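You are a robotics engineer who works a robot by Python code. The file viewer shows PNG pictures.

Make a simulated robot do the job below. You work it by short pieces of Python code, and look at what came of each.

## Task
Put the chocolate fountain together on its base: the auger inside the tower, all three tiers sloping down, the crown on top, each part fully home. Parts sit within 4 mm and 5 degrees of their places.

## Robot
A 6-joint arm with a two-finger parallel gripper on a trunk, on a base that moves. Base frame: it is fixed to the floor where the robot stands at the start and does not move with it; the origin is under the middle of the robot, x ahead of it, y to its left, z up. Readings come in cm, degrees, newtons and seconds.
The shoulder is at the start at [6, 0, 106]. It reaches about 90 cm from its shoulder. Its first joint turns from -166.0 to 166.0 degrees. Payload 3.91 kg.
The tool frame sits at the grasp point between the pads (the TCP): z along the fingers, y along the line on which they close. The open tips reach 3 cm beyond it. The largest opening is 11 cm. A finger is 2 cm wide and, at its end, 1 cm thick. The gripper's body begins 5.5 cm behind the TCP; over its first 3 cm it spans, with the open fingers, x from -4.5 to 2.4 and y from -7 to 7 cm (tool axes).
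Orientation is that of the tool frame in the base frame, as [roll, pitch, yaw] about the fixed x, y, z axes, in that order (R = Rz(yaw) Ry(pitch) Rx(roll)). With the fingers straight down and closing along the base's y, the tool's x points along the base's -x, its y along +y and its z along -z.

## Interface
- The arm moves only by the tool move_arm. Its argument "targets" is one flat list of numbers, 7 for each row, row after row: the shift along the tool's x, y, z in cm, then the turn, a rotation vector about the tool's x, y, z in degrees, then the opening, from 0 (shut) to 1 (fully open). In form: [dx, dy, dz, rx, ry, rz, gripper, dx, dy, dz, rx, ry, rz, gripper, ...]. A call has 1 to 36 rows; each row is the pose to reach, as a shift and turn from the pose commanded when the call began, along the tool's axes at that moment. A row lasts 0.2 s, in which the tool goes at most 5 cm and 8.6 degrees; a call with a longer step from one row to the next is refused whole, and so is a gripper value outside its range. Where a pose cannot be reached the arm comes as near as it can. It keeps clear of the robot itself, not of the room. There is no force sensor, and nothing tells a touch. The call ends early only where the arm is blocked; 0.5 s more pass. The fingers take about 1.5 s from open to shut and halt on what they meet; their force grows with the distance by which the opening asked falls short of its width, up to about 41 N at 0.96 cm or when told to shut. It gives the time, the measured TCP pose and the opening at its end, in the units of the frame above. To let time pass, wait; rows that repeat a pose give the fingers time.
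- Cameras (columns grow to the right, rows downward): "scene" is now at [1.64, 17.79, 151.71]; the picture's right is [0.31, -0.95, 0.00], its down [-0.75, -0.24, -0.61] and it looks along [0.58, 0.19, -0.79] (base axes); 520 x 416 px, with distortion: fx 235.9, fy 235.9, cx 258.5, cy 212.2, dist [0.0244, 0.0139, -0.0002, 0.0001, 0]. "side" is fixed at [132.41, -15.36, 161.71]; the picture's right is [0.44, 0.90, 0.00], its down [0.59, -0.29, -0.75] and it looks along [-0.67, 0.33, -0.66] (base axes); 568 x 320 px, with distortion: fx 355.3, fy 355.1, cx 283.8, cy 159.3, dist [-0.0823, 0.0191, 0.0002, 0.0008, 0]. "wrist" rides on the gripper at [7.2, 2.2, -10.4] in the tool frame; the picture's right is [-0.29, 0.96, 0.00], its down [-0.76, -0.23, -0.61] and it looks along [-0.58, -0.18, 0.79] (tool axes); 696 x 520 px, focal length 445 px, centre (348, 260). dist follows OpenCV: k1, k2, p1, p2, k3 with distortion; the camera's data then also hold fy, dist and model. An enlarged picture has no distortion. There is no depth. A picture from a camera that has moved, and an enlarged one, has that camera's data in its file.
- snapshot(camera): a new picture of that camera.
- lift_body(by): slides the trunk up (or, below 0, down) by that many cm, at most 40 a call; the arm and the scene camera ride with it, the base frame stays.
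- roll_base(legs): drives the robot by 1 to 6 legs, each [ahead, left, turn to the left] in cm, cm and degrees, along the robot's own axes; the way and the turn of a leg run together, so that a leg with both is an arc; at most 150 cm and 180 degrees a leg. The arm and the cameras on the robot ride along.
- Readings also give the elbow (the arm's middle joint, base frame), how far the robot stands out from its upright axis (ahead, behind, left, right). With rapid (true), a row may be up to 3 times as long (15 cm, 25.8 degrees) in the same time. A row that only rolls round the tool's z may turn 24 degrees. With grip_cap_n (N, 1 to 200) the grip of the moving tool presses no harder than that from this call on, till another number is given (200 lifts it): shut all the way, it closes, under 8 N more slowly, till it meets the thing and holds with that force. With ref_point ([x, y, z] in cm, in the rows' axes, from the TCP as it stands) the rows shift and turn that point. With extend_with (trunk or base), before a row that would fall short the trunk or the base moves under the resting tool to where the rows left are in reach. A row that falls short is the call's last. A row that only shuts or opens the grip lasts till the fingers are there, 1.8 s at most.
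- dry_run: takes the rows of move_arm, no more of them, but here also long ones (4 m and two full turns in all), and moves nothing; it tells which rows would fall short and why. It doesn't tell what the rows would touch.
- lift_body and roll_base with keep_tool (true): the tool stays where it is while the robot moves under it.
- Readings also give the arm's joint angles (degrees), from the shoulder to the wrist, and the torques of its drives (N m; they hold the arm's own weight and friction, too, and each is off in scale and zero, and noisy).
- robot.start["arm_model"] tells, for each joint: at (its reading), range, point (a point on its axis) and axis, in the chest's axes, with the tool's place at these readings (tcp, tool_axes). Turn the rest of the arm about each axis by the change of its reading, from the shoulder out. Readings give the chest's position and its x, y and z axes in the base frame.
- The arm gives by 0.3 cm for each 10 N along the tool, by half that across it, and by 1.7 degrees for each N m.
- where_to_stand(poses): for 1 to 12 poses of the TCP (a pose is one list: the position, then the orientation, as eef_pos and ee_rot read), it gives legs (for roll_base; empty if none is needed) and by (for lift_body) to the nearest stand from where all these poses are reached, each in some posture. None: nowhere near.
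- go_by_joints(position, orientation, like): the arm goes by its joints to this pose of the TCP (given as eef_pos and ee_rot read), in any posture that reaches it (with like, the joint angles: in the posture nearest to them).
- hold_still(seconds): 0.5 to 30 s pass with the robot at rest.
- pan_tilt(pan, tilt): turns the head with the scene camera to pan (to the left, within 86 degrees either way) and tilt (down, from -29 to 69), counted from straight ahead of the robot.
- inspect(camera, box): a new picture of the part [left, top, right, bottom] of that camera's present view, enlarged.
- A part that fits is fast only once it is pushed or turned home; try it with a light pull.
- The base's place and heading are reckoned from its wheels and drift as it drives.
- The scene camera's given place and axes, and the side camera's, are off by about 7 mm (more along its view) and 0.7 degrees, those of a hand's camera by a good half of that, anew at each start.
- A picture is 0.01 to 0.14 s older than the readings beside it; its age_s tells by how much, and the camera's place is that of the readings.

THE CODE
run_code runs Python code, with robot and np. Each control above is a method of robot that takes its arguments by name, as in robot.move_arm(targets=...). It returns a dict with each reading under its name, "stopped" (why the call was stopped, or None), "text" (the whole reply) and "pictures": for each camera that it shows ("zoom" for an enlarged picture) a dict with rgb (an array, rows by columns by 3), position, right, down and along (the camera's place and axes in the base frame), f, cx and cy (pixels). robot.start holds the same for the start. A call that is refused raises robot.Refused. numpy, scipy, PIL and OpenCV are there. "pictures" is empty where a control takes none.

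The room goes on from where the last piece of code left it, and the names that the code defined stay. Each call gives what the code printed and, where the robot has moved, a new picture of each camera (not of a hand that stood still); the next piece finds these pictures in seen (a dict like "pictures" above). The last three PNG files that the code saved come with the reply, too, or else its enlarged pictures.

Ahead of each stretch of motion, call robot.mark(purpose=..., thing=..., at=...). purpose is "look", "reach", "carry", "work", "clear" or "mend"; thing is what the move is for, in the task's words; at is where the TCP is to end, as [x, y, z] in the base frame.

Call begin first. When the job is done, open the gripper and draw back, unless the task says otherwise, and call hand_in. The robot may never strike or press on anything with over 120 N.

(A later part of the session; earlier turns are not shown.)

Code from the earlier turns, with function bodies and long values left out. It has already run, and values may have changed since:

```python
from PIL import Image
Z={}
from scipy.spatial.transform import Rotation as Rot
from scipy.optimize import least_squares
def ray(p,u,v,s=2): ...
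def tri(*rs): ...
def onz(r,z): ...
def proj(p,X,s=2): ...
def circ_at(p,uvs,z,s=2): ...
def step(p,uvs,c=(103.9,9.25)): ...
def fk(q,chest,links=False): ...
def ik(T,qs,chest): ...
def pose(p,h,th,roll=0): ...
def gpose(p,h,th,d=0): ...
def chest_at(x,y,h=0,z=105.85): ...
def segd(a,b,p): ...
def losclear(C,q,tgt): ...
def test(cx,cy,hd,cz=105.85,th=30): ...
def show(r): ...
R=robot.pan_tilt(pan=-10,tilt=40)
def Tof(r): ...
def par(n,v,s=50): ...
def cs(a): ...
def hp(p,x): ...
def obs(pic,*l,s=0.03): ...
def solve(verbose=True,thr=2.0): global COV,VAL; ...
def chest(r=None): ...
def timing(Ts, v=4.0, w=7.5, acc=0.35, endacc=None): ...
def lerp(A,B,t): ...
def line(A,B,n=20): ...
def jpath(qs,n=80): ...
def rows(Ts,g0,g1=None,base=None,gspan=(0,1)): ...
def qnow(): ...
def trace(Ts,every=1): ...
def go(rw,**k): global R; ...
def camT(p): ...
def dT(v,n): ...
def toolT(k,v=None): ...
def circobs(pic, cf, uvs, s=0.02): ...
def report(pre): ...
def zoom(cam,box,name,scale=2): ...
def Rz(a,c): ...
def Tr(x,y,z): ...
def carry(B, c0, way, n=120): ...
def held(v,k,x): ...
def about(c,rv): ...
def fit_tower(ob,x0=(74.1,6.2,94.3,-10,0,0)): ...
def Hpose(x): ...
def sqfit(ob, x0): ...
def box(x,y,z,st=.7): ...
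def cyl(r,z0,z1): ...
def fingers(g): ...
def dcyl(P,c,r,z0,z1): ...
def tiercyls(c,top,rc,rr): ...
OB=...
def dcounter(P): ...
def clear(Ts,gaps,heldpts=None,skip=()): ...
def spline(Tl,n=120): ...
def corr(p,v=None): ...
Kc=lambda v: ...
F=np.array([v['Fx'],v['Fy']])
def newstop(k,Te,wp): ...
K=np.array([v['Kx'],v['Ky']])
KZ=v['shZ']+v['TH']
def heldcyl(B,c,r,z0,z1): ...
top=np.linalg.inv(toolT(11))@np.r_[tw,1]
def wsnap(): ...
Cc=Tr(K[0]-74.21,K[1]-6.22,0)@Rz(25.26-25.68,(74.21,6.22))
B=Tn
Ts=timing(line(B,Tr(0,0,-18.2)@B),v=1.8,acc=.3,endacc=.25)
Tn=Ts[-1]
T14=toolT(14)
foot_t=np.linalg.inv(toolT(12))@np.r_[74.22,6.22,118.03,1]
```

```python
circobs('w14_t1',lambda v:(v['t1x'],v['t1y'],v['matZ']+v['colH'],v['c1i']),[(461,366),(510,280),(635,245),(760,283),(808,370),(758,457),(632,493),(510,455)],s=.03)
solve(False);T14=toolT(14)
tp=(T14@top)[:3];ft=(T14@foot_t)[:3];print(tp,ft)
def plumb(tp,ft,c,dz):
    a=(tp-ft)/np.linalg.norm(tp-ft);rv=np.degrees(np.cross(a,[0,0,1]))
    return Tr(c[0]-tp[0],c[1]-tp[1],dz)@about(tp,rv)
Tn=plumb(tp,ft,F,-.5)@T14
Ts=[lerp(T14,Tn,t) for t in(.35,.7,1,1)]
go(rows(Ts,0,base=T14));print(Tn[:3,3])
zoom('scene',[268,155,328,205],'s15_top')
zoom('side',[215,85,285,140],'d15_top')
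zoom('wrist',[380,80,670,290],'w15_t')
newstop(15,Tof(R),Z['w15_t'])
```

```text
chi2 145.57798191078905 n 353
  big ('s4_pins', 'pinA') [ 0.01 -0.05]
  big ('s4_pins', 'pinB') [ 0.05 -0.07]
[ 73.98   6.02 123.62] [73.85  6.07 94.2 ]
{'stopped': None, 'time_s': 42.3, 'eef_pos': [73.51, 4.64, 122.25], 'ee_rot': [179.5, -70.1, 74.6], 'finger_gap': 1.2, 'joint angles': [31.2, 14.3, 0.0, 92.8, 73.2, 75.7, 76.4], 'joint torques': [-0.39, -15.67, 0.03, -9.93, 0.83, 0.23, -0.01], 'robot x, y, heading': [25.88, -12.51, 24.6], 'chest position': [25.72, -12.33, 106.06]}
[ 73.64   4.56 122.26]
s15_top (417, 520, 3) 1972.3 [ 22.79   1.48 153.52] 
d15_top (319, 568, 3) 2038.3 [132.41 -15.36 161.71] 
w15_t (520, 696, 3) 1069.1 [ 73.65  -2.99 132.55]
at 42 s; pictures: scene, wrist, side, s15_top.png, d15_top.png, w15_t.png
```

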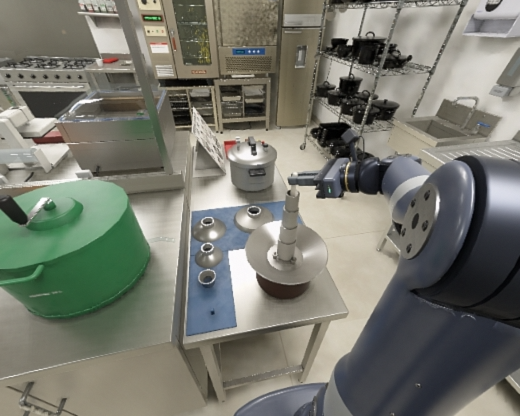

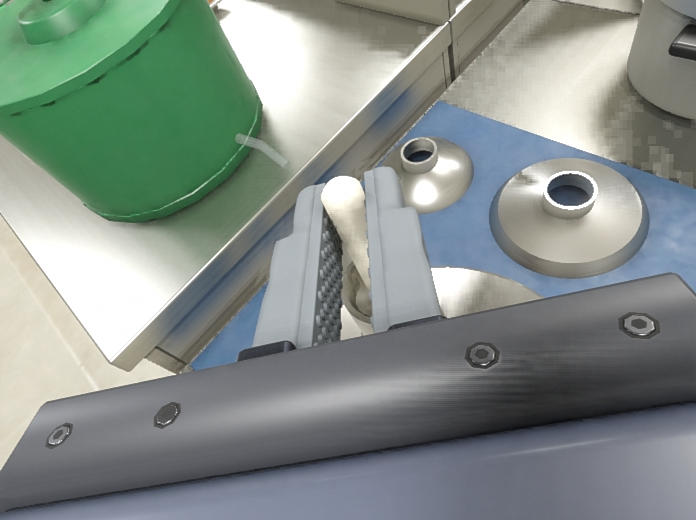

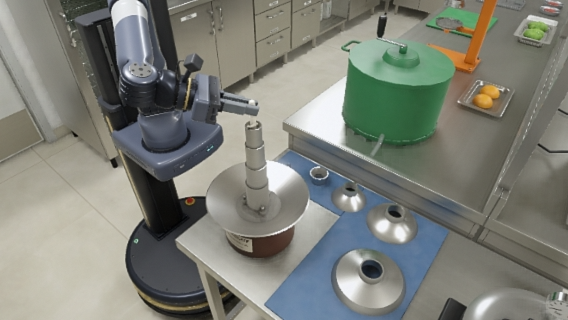

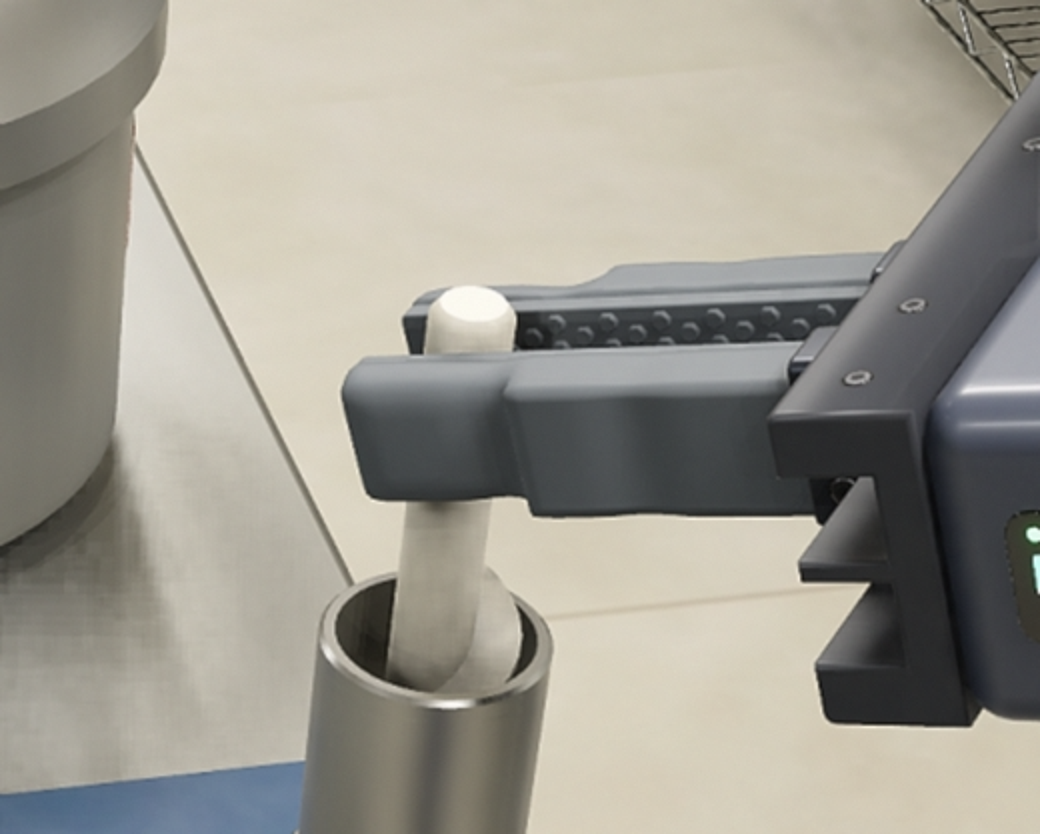

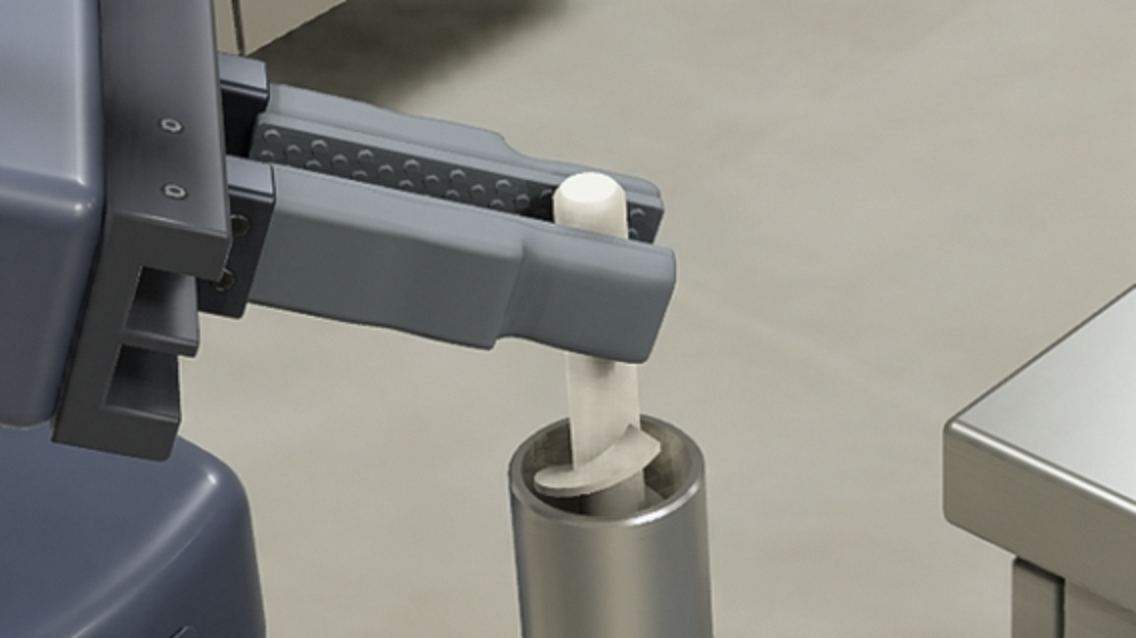

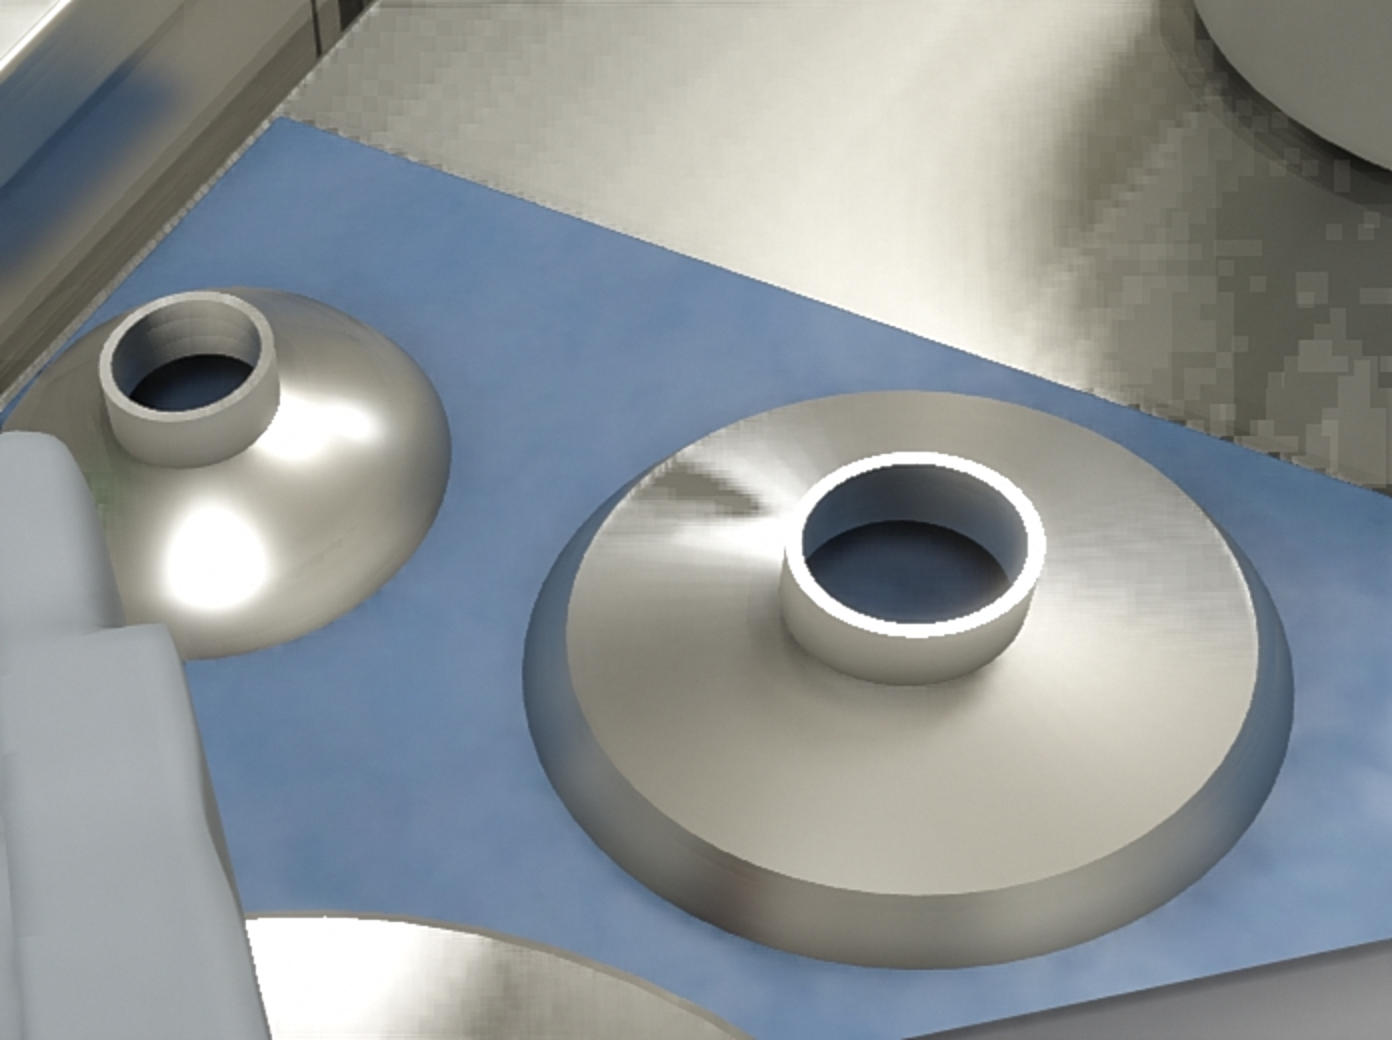

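```python
obs('s15_top',('spni',912,305),('spno',857,378));obs('d15_top',('sppi',171,125),('sppo',174,191))
obs('w15_t',('m2',280,116),('t2',187,356),('t1',915,544),s=.05)
solve(False);T15=toolT(15)
print('top by stereo',tri(ray(corr(Z['s15_top']),473,303),ray(corr(Z['d15_top']),589,187)))
tp=(T15@top)[:3];ft=(T15@foot_t)[:3];print(tp,ft,F)
print(np.degrees(Rot.from_matrix(T15[:3,:3]@toolT(12)[:3,:3].T).as_rotvec()))
```

```text
chi2 151.41042148173509 n 367
  big ('s4_pins', 'pinA') [ 0.01 -0.05]
  big ('s4_pins', 'pinB') [ 0.05 -0.07]
top by stereo (array([ 74.03,   6.28, 123.1 ]), [0.01, 0.01])
[ 74.02   6.29 123.08] [74.1   6.31 93.66] [74.1   6.23]
[-0.03 -0.07 -0.53]
at 42 s; pictures: none, as the robot has not moved
```

```python
B=T15
Ts=[Tr(.03,-.05,-z)@B for z in(.12,.3,.5,.75,1.0)]
go(rows(Ts,0,base=B));Tn=Ts[-1];print(Tn[:3,3])
zoom('scene',[268,155,328,205],'s16_top')
zoom('side',[215,85,285,140],'d16_top')
zoom('wrist',[270,100,500,330],'w16_auger')
```

```text
{'stopped': None, 'time_s': 43.6, 'eef_pos': [73.85, 4.74, 121.22], 'ee_rot': [179.8, -69.9, 74.4], 'finger_gap': 1.2, 'joint angles': [31.0, 15.2, 0.0, 93.6, 73.4, 75.1, 75.1], 'joint torques': [-0.14, -15.54, -0.26, -9.98, 0.97, 0.24, -0.13], 'robot x, y, heading': [25.88, -12.51, 24.6], 'chest position': [25.72, -12.33, 106.06]}
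[ 73.59   4.57 121.22]
s16_top (417, 520, 3) 1972.3 [ 22.79   1.47 153.52] 
d16_top (319, 568, 3) 2038.3 [132.41 -15.36 161.71] 
w16_auger (520, 696, 3) 1007.1 [ 73.94  -2.86 131.53]
at 44 s; pictures: scene, wrist, side, s16_top.png, d16_top.png, w16_auger.png
```

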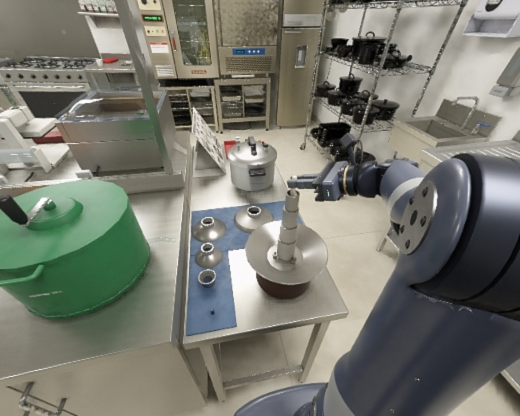

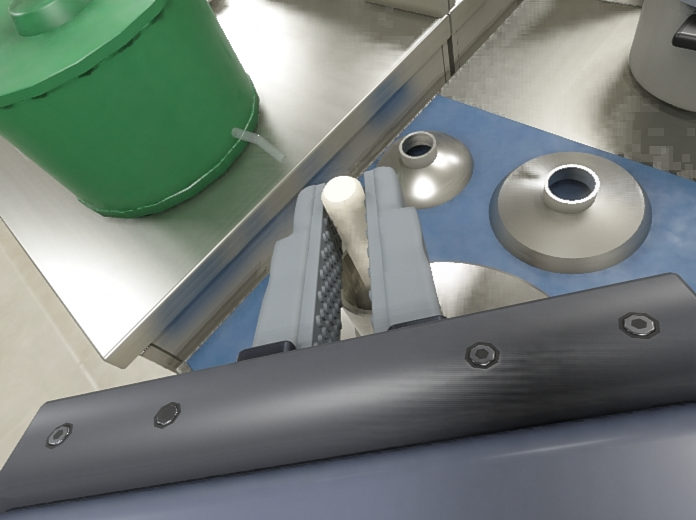

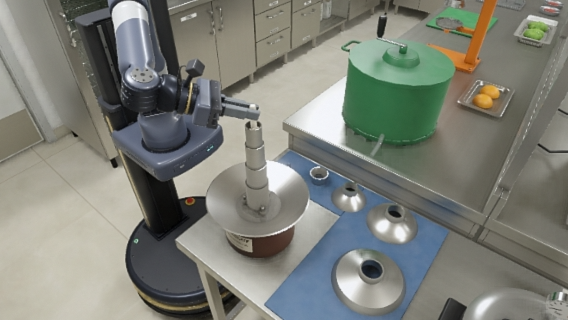

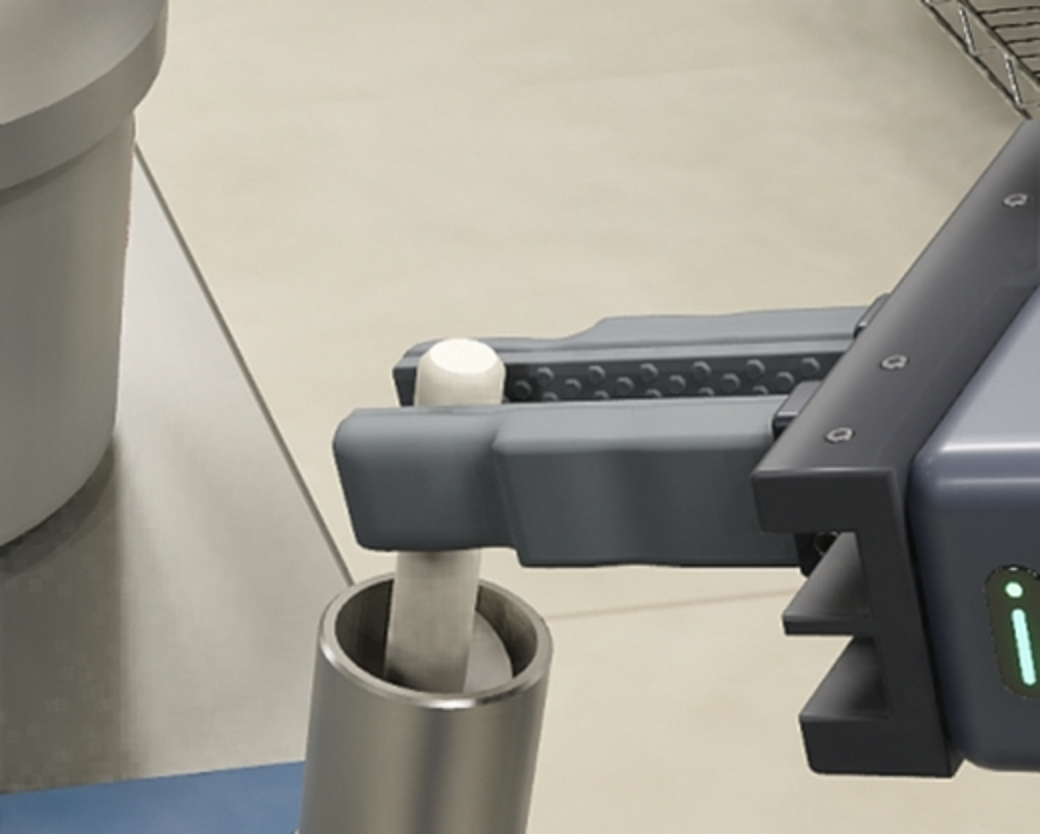

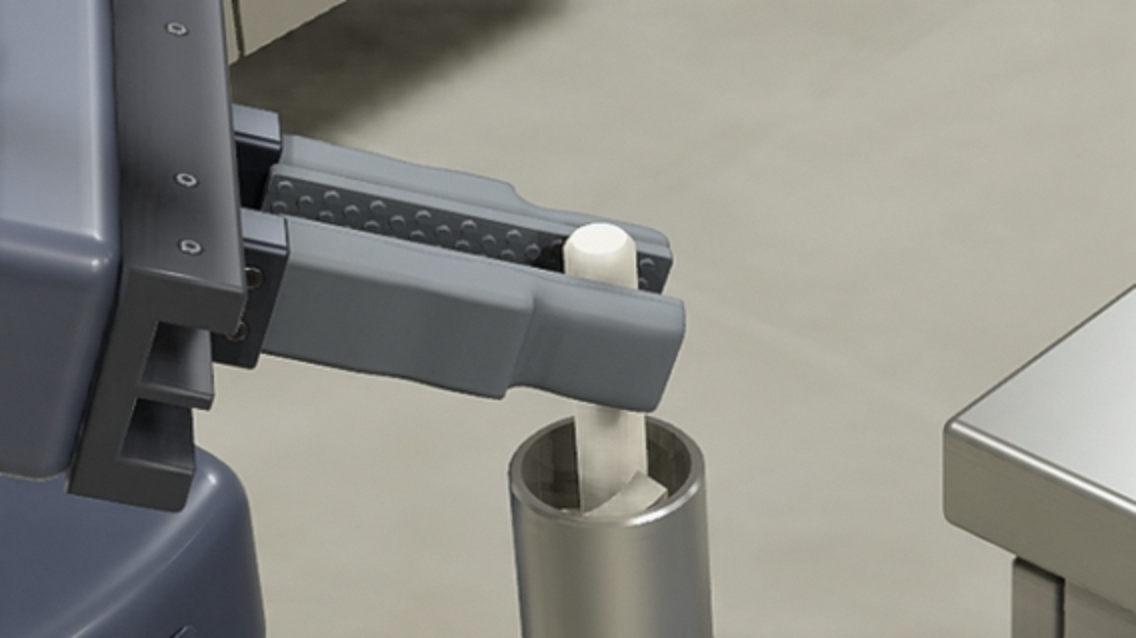

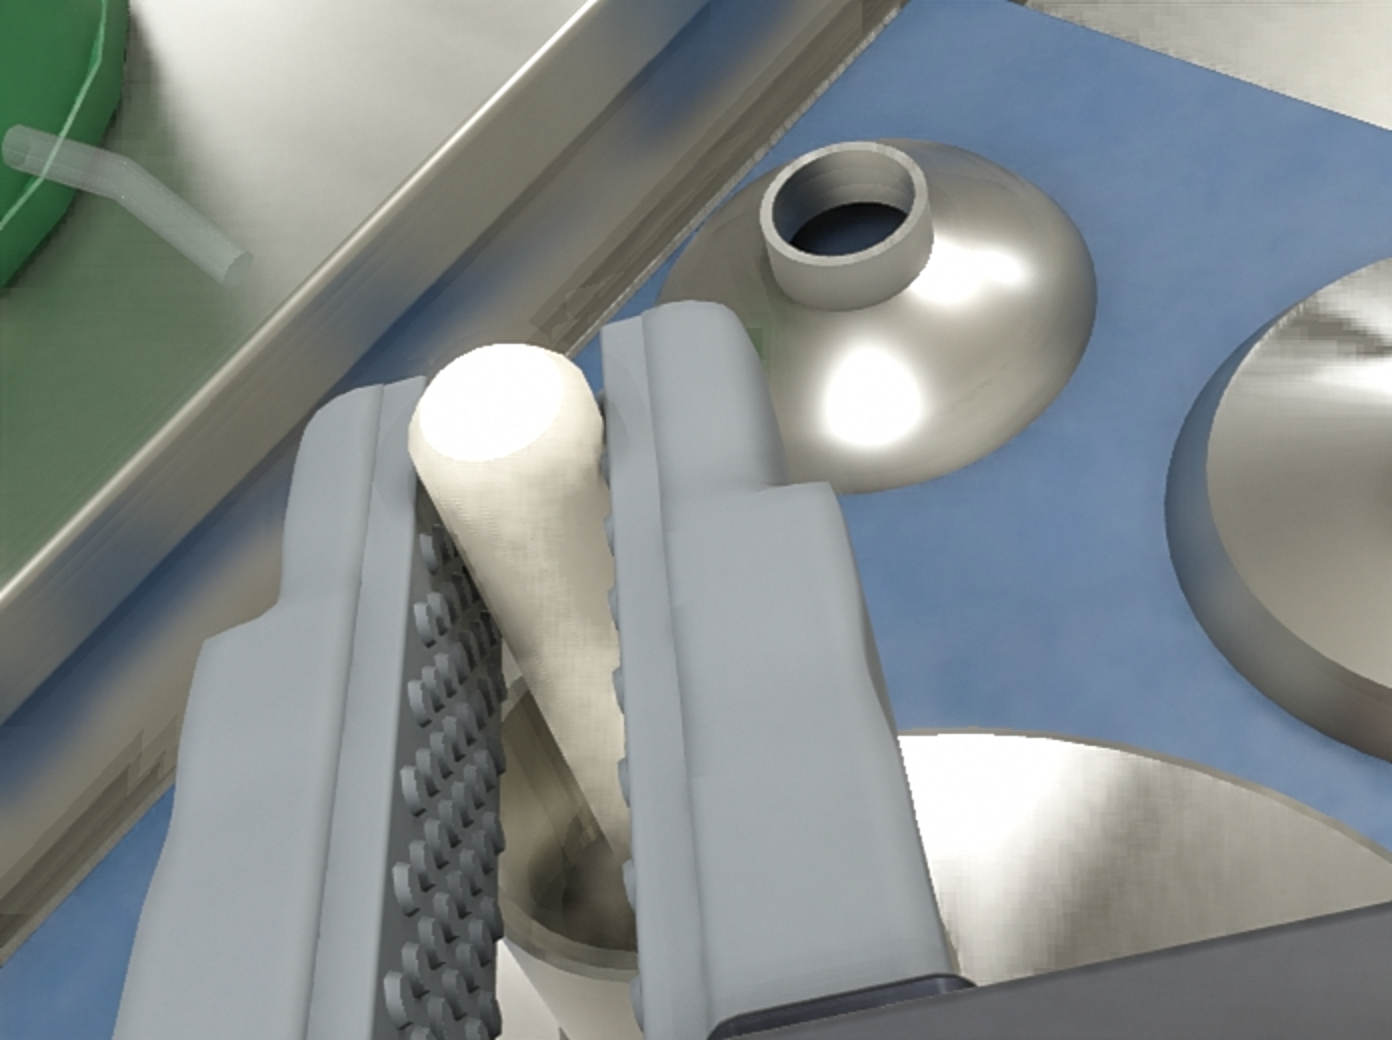

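```python
t16=tri(ray(corr(Z['s16_top']),463,356),ray(corr(Z['d16_top']),600,239));print(t16, 'foot z',t16[0][2]-VAL['AH'])
sq=sqfit([('w1_pins',2,0,622,457),('w1_pins',1,0,720,431),('w1_pins',3,1,682,633),('w1_pins',0,1,783,607),('w1_pins',2,1,671,549),('w1_pins',1,1,772,521),
 ('s1_pins',1,0,451,474),('s1_pins',2,0,519,467),('s1_pins',0,0,433,421),('d_pins',3,0,545,343),('d_pins',2,1,495,240),('d_pins',0,1,582,235)],[74.1,6.2,25,1,91.3,93.2])
rem=t16[0][2]-VAL['AH']-sq[4];print(rem)
B=Tn
Ts=[Tr(0,-.04,-z)@B for z in np.array([.15,.4,.65,.87,1.0])*(rem+.2)]
go(rows(Ts,0,base=B));Tn=Ts[-1];print(Tn[:3,3])
zoom('scene',[268,155,328,205],'s17_top')
zoom('side',[215,85,285,140],'d17_top')
zoom('wrist',[270,100,500,330],'w17_auger')
```

```text
(array([ 74.2 ,   6.35, 122.09]), [0.0, 0.0]) foot z 92.65783048398937
[74.07  6.19 25.31  0.98 91.29 93.21] [ 0.01  0.01  0.01  0.01 -0.01 -0.01 -0.01 -0.01 -0.01 -0.02 -0.   -0.01
 -0.01  0.01 -0.02 -0.03 -0.01 -0.01 -0.    0.05  0.   -0.01 -0.03 -0.03]
1.366188220144224
{'stopped': None, 'time_s': 45.0, 'eef_pos': [73.69, 4.55, 119.66], 'ee_rot': [179.7, -70.3, 74.5], 'finger_gap': 1.2, 'joint angles': [31.3, 16.3, 0.0, 95.3, 74.5, 74.7, 72.0], 'joint torques': [0.29, -13.85, -0.21, -8.34, 0.36, 0.09, -0.06], 'robot x, y, heading': [25.88, -12.51, 24.6], 'chest position': [25.7, -12.34, 106.07]}
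[ 73.59   4.53 119.65]
s17_top (417, 520, 3) 1972.3 [ 22.76   1.46 153.53] 
d17_top (319, 568, 3) 2038.3 [132.41 -15.36 161.71] 
w17_auger (520, 696, 3) 1007.1 [ 73.78  -3.16 130.13]
at 45 s; pictures: scene, wrist, side, s17_top.png, d17_top.png, w17_auger.png
```

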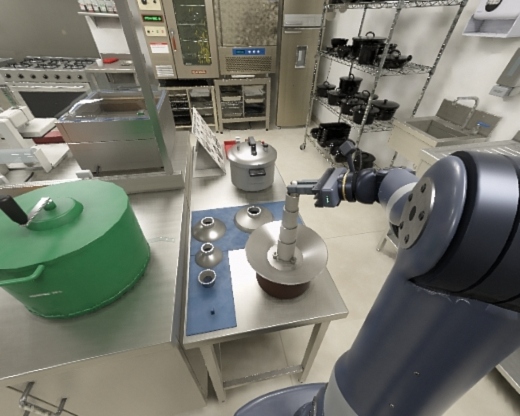

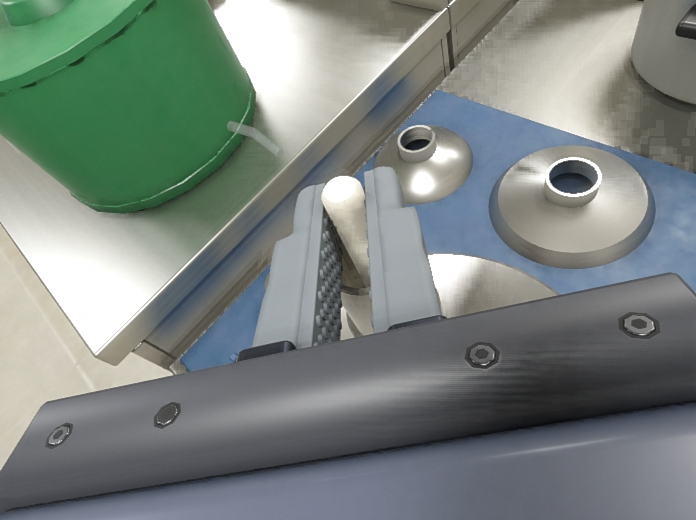

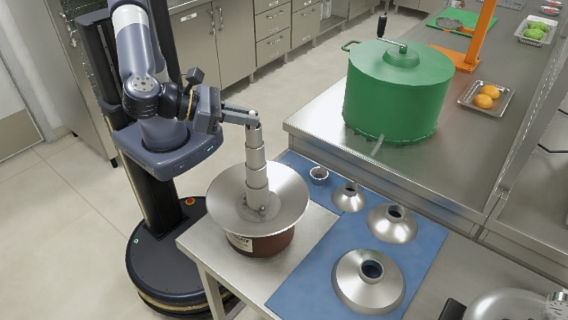

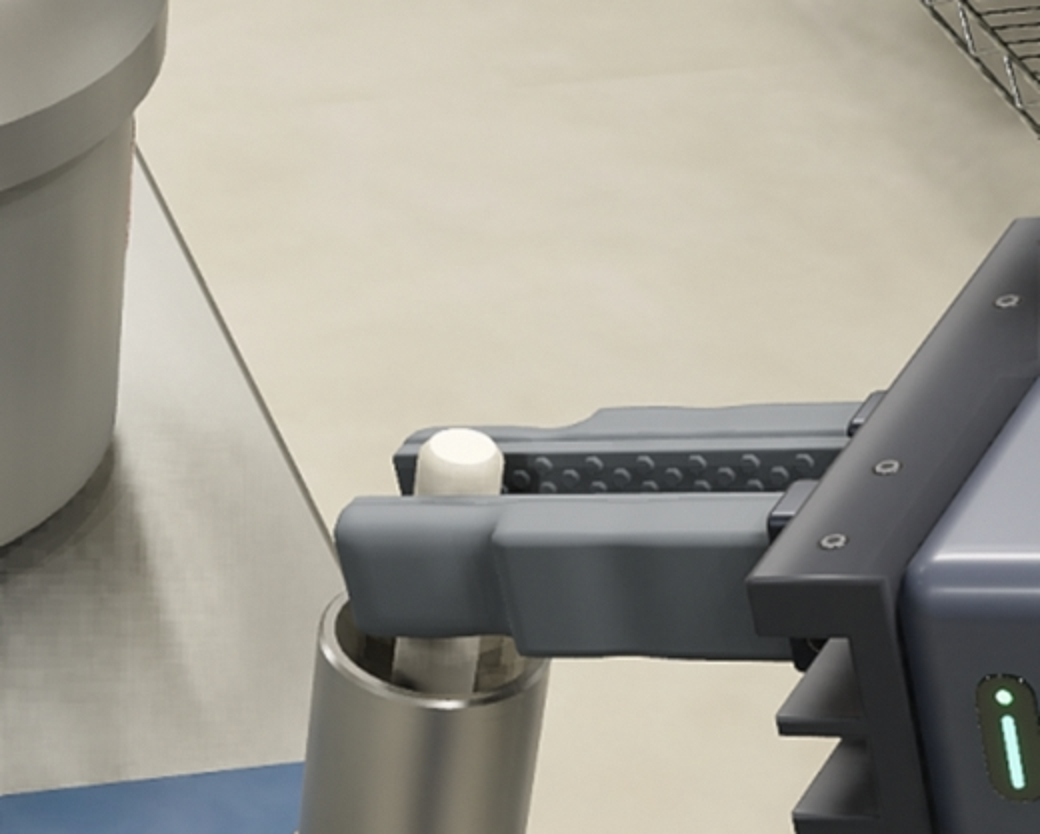

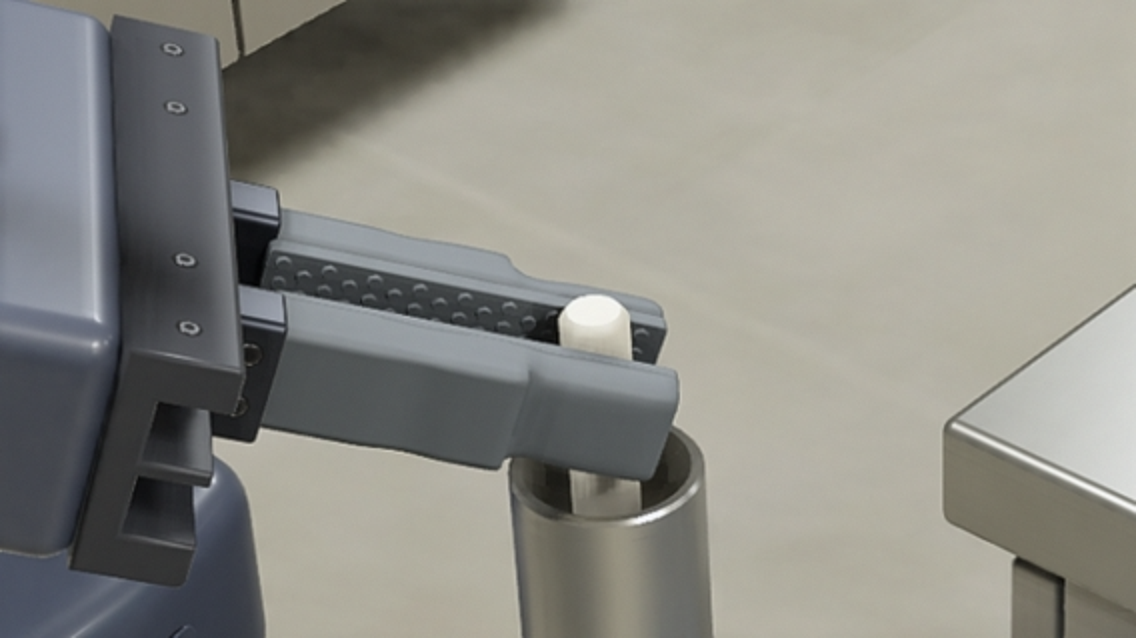

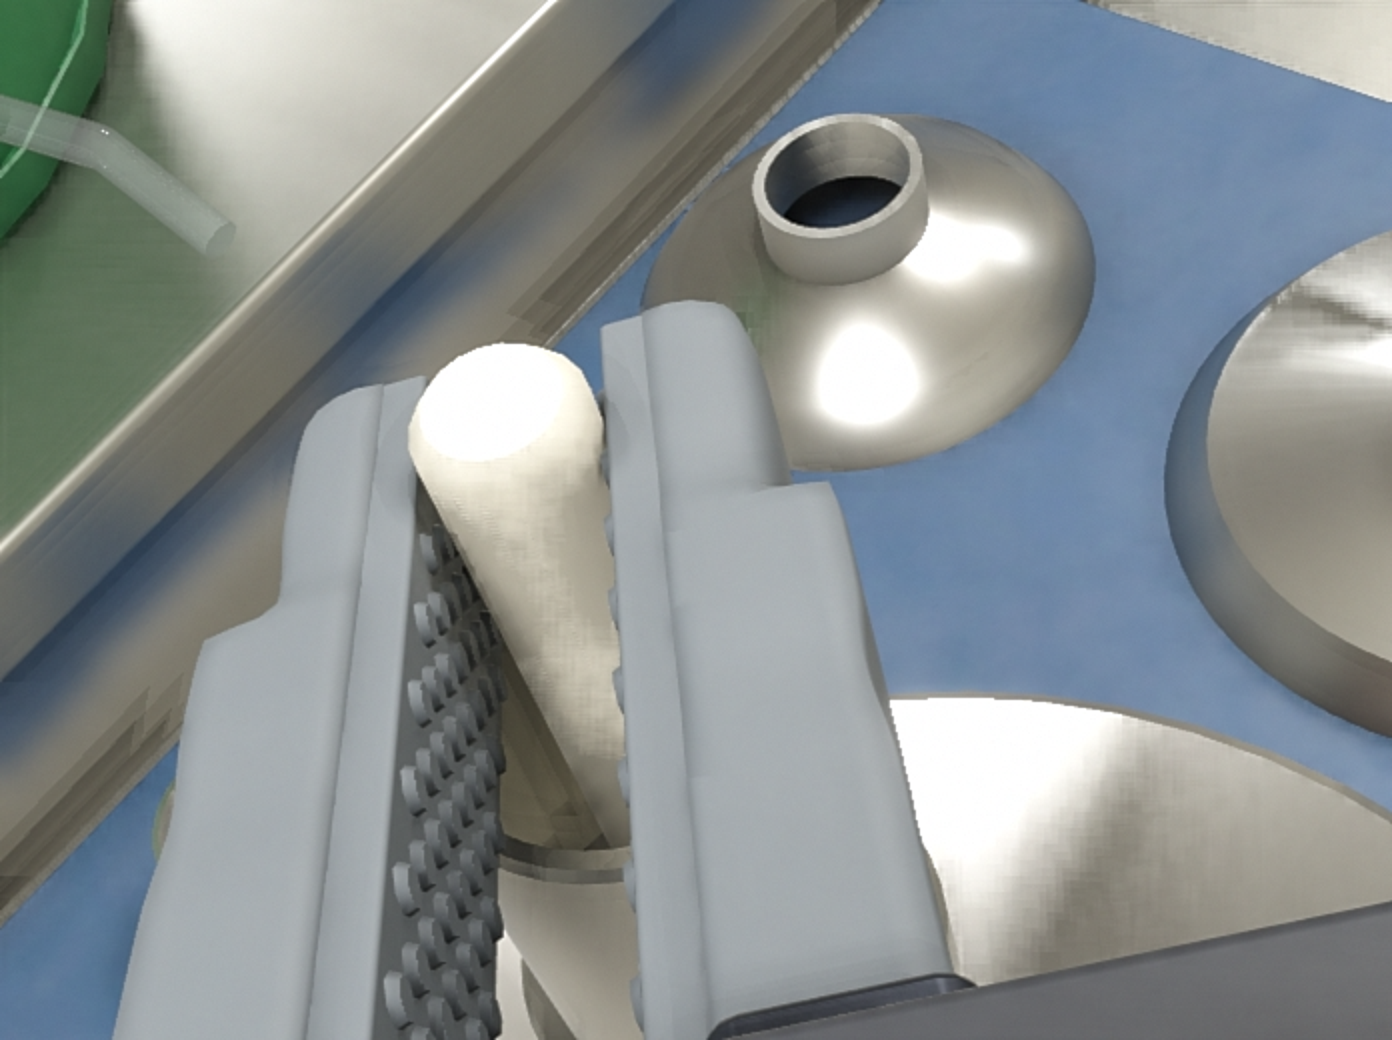

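```python
t17=tri(ray(corr(Z['s17_top']),463,447),ray(corr(Z['d17_top']),594,310));print(t17,'foot z',t17[0][2]-VAL['AH'],'floor',sq[4])
v=VAL;mz=v['matZ'];CT=mz+v['colH']
def zfit(pic,uvs,c,r):
    p=corr(Z[pic]);return least_squares(lambda x:[np.hypot(*(onz(ray(p,u,w),x[0])[:2]-c))-r for u,w in uvs],[CT-2]).x[0]
c1=np.array([v['t1x'],v['t1y']]);c2=np.array([v['t2x'],v['t2y']]);c3=np.array([v['t3x'],v['t3y']]);c4=np.array([v['crx'],v['cry']])
print('t1 collar outer/inner length',CT-zfit('w14_t1',[(620,586)],c1,v['c1o']),CT-zfit('w14_t1',[(622,333)],c1,v['c1i']))
print('t2',CT-zfit('w10_tiers',[(1130,369)],c2,v['c2o']),CT-zfit('w10_tiers',[(1150,229)],c2,v['c2i']))
print('t3',CT-zfit('w10_tiers',[(730,814)],c3,v['c3o']),CT-zfit('w10_tiers',[(735,667)],c3,v['c3i']))
OB['auger']=[(F,.7,110,120.75)]
OB['tower']=[(F,2.9,92.5,100.2),(F,2.55,92.5,106.3),(F,2.2,92.5,112.1),(F,1.82,92.5,117.05)]
OB['peg']=[((v['Ax'],v['Ay']),.7,mz,mz+2)]
B=Tn
Pre=gpose((*c1,CT-.25),-3,30,8.5)
C=chest();qa=qnow()
qb,_=ik(Tr(-.3,-1,6)@B,qa,C)
qd,_=ik(Pre,[-10,70,0,55,90,-33,110],C)
qc,_=ik(pose([86,20,116],3,30),[-10,40,0,60,110,-33,80],C)
print(qa,qb,qc,qd)
qm=(qb+qc)/2;print(fk(qm,C)[:3,3])
```

```text
(array([ 74.11,   6.17, 120.58]), [0.0, 0.0]) foot z 91.14103005051321 floor 91.29164226384515
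t1 collar outer/inner length 2.0709101800750034 2.3049301582712616
t2 2.0774597602190426 2.343070131687554
t3 2.0812263036572602 2.307494118543275
[31.06 16.46  0.   95.36 74.62 74.39 71.85] [32.66 12.46  0.   89.08 71.76 78.8  81.45] [-13.22  30.41   0.    76.7  118.49 -34.35  75.92] [-14.28  67.02   0.    61.04  89.71 -35.42 114.59]
[ 87.96  13.35 125.83]
at 45 s; pictures: none, as the robot has not moved
```

```python
Pre=gpose((*c1,CT-.4),-3,30,8.5);qd,_=ik(Pre,qd,C)
Out=Tr(-.2,-.6,4.5)@B
T1=timing(line(B,Out),v=3,acc=.4,endacc=.5)
qb,_=ik(Out,qa,C)
qm=np.array([12,14,0,85,88,30,85.]);print(fk(qm,C)[:3,3])
qc,_=ik(pose([87,22,112],2,30),qc,C);print(qc)
T2=timing(jpath([qb,qm,qc,qd]),v=4.5,w=7.8,acc=.4)
clear(T1,3.3);clear(T2,np.linspace(3.3,9,len(T2)))
trace(T1+T2)
rw=[0,0,0,0,0,0,.3]+rows(T1+T2,.3,base=B);print(len(rw)/7,robot.dry_run(targets=rw)['text'])
```

```text
[ 83.61  12.47 130.78]
[-14.63  36.17   0.    75.11 112.36 -34.62  84.33]
{('fing', 'tower'): (1.2, 0), ('fing', 'auger'): (0.9, 0)}
{('fing', 'auger'): (1.9, 0), ('body', 'auger'): (3.8, 2), ('body', 'basin'): (1.6, 18), ('fing', 't1'): (3.9, 18)}
0 [ 73.6   4.5 120.2] [31. 16. 95. 74. 75. 73.] 0.0 wr [ 68. -14. 127.] cam [ 74.  -3. 131.] fa 22.0
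1 [ 73.5   4.3 121.7] [31. 15. 94. 73. 76. 75.] 0.0 wr [ 68. -14. 129.] cam [ 74.  -3. 132.] fa 22.6
2 [ 73.4   4.  123.4] [32. 14. 92. 73. 77. 78.] 0.0 wr [ 68. -15. 130.] cam [ 74.  -4. 134.] fa 23.5
3 [ 73.4   3.9 124.2] [32. 13. 91. 72. 77. 79.] 0.0 wr [ 68. -15. 131.] cam [ 73.  -4. 134.] fa 23.9
4 [ 74.3   4.6 124.5] [31. 13. 90. 73. 74. 80.] 0.0 wr [ 68. -14. 131.] cam [ 74.  -3. 135.] fa 23.2
5 [ 76.3   6.2 125.4] [28. 13. 90. 76. 67. 81.] 0.0 wr [ 69. -12. 132.] cam [ 75.  -2. 136.] fa 21.6
6 [ 79.    8.3 126.9] [23. 13. 88. 79. 56. 83.] 0.0 wr [ 69.  -9. 132.] cam [ 76.   0. 137.] fa 19.5
7 [ 81.2  10.2 128.6] [18. 14. 87. 83. 45. 84.] 0.0 wr [ 69.  -6. 133.] cam [ 77.   2. 138.] fa 17.6
8 [ 83.1  11.9 130.2] [14. 14. 86. 87. 34. 85.] 0.0 wr [ 69.  -3. 134.] cam [ 78.   4. 139.] fa 16.3
9 [ 84.5  13.4 131.3] [ 9. 15. 84. 91. 23. 85.] 0.0 wr [ 69.   1. 134.] cam [ 79.   6. 140.] fa 15.2
10 [ 85.8  14.8 130.8] [ 4. 16. 83. 95. 11. 85.] 0.0 wr [ 69.   4. 134.] cam [ 79.   8. 139.] fa 13.9
11 [ 86.7  16.2 129. ] [-0. 18. 82. 99.  1. 85.] 0.0 wr [ 68.   8. 133.] cam [ 80.  10. 138.] fa 13.0
12 [ 87.1  17.6 126.2] [ -5.  21.  81. 103. -10.  85.] 0.0 wr [ 68.  11. 131.] cam [ 80.  12. 135.] fa 12.6
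13 [ 87.1  19.  122.7] [ -8.  25.  80. 107. -19.  85.] 0.0 wr [ 68.  14. 129.] cam [ 80.  14. 133.] fa 13.0
14 [ 86.7  20.3 118.6] [-12.  29.  78. 110. -28.  84.] 0.0 wr [ 68.  18. 127.] cam [ 81.  17. 129.] fa 14.2
15 [ 86.6  21.4 114.4] [-14.  33.  76. 112. -33.  84.] 0.0 wr [ 69.  20. 124.] cam [ 81.  19. 126.] fa 15.2
16 [ 87.6  22.4 110.3] [-15.  38.  74. 112. -35.  85.] 0.0 wr [ 70.  22. 121.] cam [ 82.  20. 122.] fa 15.1
17 [ 89.   23.2 106.2] [-15.  44.  71. 109. -35.  89.] 0.0 wr [ 72.  23. 117.] cam [ 84.  21. 118.] fa 14.8
18 [ 90.3  23.8 102.1] [-15.  50.  69. 105. -35.  95.] 0.0 wr [ 73.  24. 113.] cam [ 85.  22. 114.] fa 14.8
19 [91.5 24.4 97.9] [-15.  56.  66. 100. -35. 101.] 0.0 wr [ 74.  25. 109.] cam [ 86.  22. 110.] fa 14.7
20 [92.5 24.8 93.7] [-14.  62.  64.  95. -35. 108.] 0.0 wr [ 75.  26. 104.] cam [ 87.  23. 105.] fa 14.6
21 [93.  25.  90.8] [-14.  66.  62.  91. -35. 113.] 0.0 wr [ 75.  26. 101.] cam [ 87.  23. 102.] fa 14.6
22 [93.1 25.  89.6] [-14.  67.  61.  90. -35. 115.] 0.0 wr [ 75.  26. 100.] cam [ 88.  23. 101.] fa 14.5
24.0 every row is in reach
at 45 s; pictures: scene, wrist, side
```

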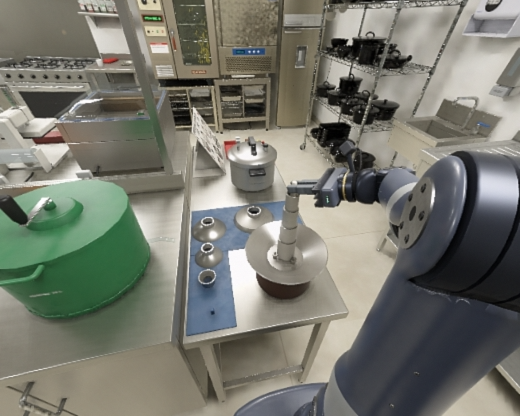

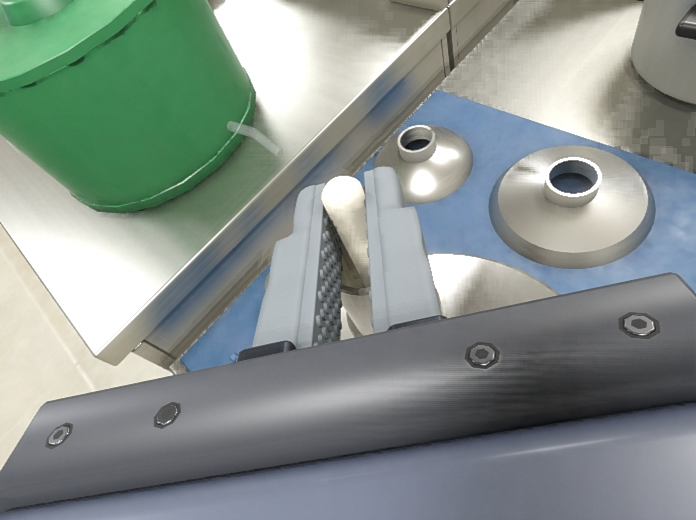

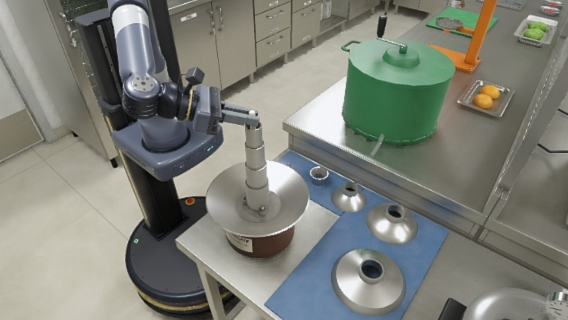

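```python
Pre=gpose((*c1,CT-.4),-7,30,8.5);qd,_=ik(Pre,qd,C)
qc,_=ik(pose([87,23,112],-1,30),qc,C)
robot.mark(purpose='clear',thing='auger',at=Out[:3,3].round(1).tolist())
go([0,0,0,0,0,0,.3]+rows(T1,.3,base=B))
if R['stopped'] is None:
    C=chest();qd,_=ik(Pre,qd,C)
    T2=timing(jpath([qnow(),qm,qc,qd]),v=4.5,w=7.8,acc=.4,endacc=.3)
    clear(T2,np.linspace(3.3,9,len(T2)))
    rw=rows(T2,.3,.8,gspan=(.15,.8));d=robot.dry_run(targets=rw)['text'];print(d)
    if d.startswith('every row'):
        robot.mark(purpose='reach',thing='largest tier',at=Pre[:3,3].round(1).tolist())
        go(rw,grip_cap_n=200);print(Pre[:3,3])
```

```text
{'stopped': None, 'time_s': 46.9, 'eef_pos': [73.53, 3.89, 124.04], 'ee_rot': [179.8, -70.2, 74.4], 'finger_gap': 3.28, 'joint angles': [32.3, 13.3, 0.0, 90.7, 72.4, 77.7, 79.2], 'joint torques': [0.2, -15.68, -0.05, -9.63, 0.8, 0.28, -0.04], 'robot x, y, heading': [25.88, -12.51, 24.6], 'chest position': [25.73, -12.33, 106.06]}
{('fing', 'auger'): (1.8, 0), ('body', 'auger'): (3.7, 2), ('body', 'basin'): (3.0, 19), ('fing', 't1'): (3.9, 19)}
every row is in reach
{'stopped': None, 'time_s': 51.9, 'eef_pos': [93.25, 25.58, 89.61], 'ee_rot': [179.5, -59.9, -6.4], 'finger_gap': 8.79, 'joint angles': [-15.3, 68.2, 0.0, 58.1, 95.0, -39.4, 111.6], 'joint torques': [-0.01, -34.61, -0.1, -8.05, -0.46, -0.28, -0.01], 'robot x, y, heading': [25.88, -12.51, 24.6], 'chest position': [25.91, -12.3, 106.01]}
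[93.18 25.56 89.59]
at 52 s; pictures: scene, wrist, side
```

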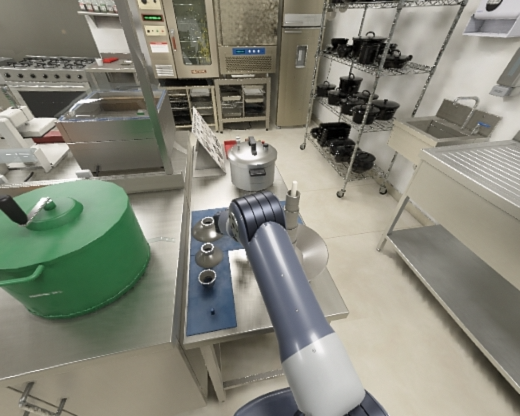

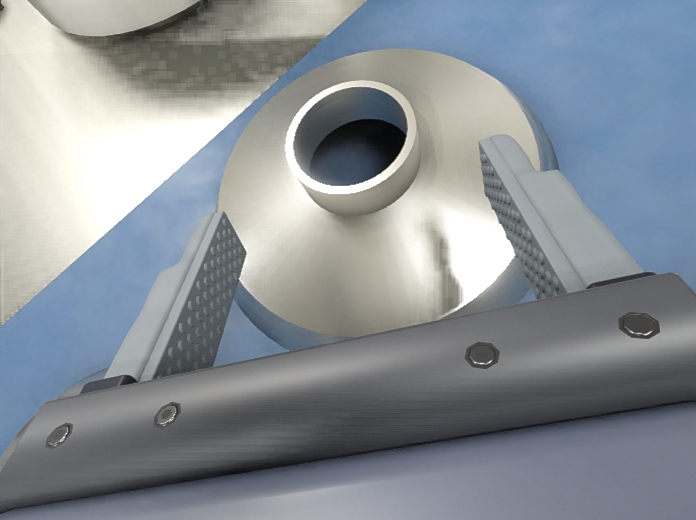

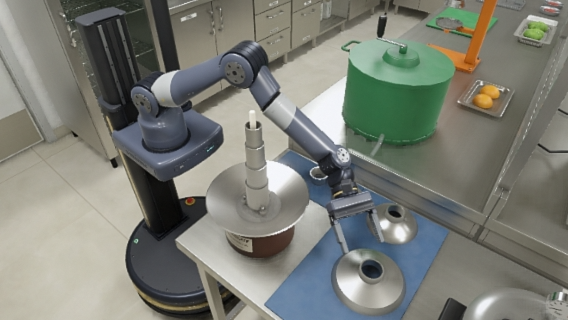

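```python
from scipy.ndimage import map_coordinates,gaussian_filter
from PIL import ImageDraw
def edgepts(pic,c,z,r,w=.15,angs=None,sign=0,nrm=None):
    p=corr(Z[pic]);g=gaussian_filter(p['rgb'].astype(float).mean(2),.8);out=[]
    for a in (np.arange(0,360,6) if angs is None else angs):
        rr=np.linspace(r-w,r+w,61);X=np.c_[c[0]+rr*cs(a)[0],c[1]+rr*cs(a)[1],np.full(61,z)]
        uv=proj(p,X,1)
        if uv.min()<2 or uv[:,0].max()>g.shape[1]-3 or uv[:,1].max()>g.shape[0]-3: continue
        pr=map_coordinates(g,[uv[:,1],uv[:,0]],order=3);d=np.gradient(pr);d=np.abs(d) if sign==0 else d*sign
        i=np.argmax(d)
        if 2<i<58 and d[i]/np.linalg.norm(uv[1]-uv[0])>3: out.append((uv[i]+.5)*2-.5)
    return np.array(out)
def cfit(pic,uvs,z,c,r,fixr=True):
    p=corr(Z[pic]);Pn=np.array([onz(ray(p,u,w),z) for u,w in uvs])[:,:2]
    f=(lambda x:np.linalg.norm(Pn-x[:2],axis=1)-r) if fixr else (lambda x:np.linalg.norm(Pn-x[:2],axis=1)-x[2])
    s=least_squares(f,list(c)+([] if fixr else [r]),loss='cauchy',f_scale=.015);ok=np.abs(s.fun)<.04
    return s.x,ok
def overlay(pic,pts=(),circles=()):
    p=corr(Z[pic]);im=Image.fromarray(p['rgb']);im=im.resize((im.width*2,im.height*2),Image.BICUBIC);d=ImageDraw.Draw(im)
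    for u,w in pts:d.ellipse([u-2,w-2,u+2,w+2],fill=(255,0,0))
    for c,z,r in circles:
        for u,w in proj(p,[np.r_[c+r*cs(a),z] for a in range(0,360,5)]): d.ellipse([u-1,w-1,u+1,w+1],fill=(0,255,0))
    im.save(pic+'.png')
zoom('wrist',[255,60,455,220],'w18_t1');newstop(18,Tof(R),Z['w18_t1'])
zoom('side',[315,180,400,260],'d18_hand')
zoom('side',[225,100,285,145],'d18_top')
uv=edgepts('w18_t1',c1,CT,v['c1i'],.25,sign=1);x,ok=cfit('w18_t1',uv,CT,c1,v['c1i'],False);print(x,ok.mean(),c1)
overlay('w18_t1',uv[ok])
```

```text
w18_t1 (520, 696, 3) 1447.7 [ 87.64  23.96 101.14] 
d18_hand (319, 568, 3) 1391.4 [132.41 -15.36 161.71] 
d18_top (319, 568, 3) 2501.2 [132.41 -15.36 161.71] 
[100.48  24.69   2.59] 1.0 [100.48  24.66]
at 52 s; pictures: d18_hand.png, d18_top.png, w18_t1.png
```

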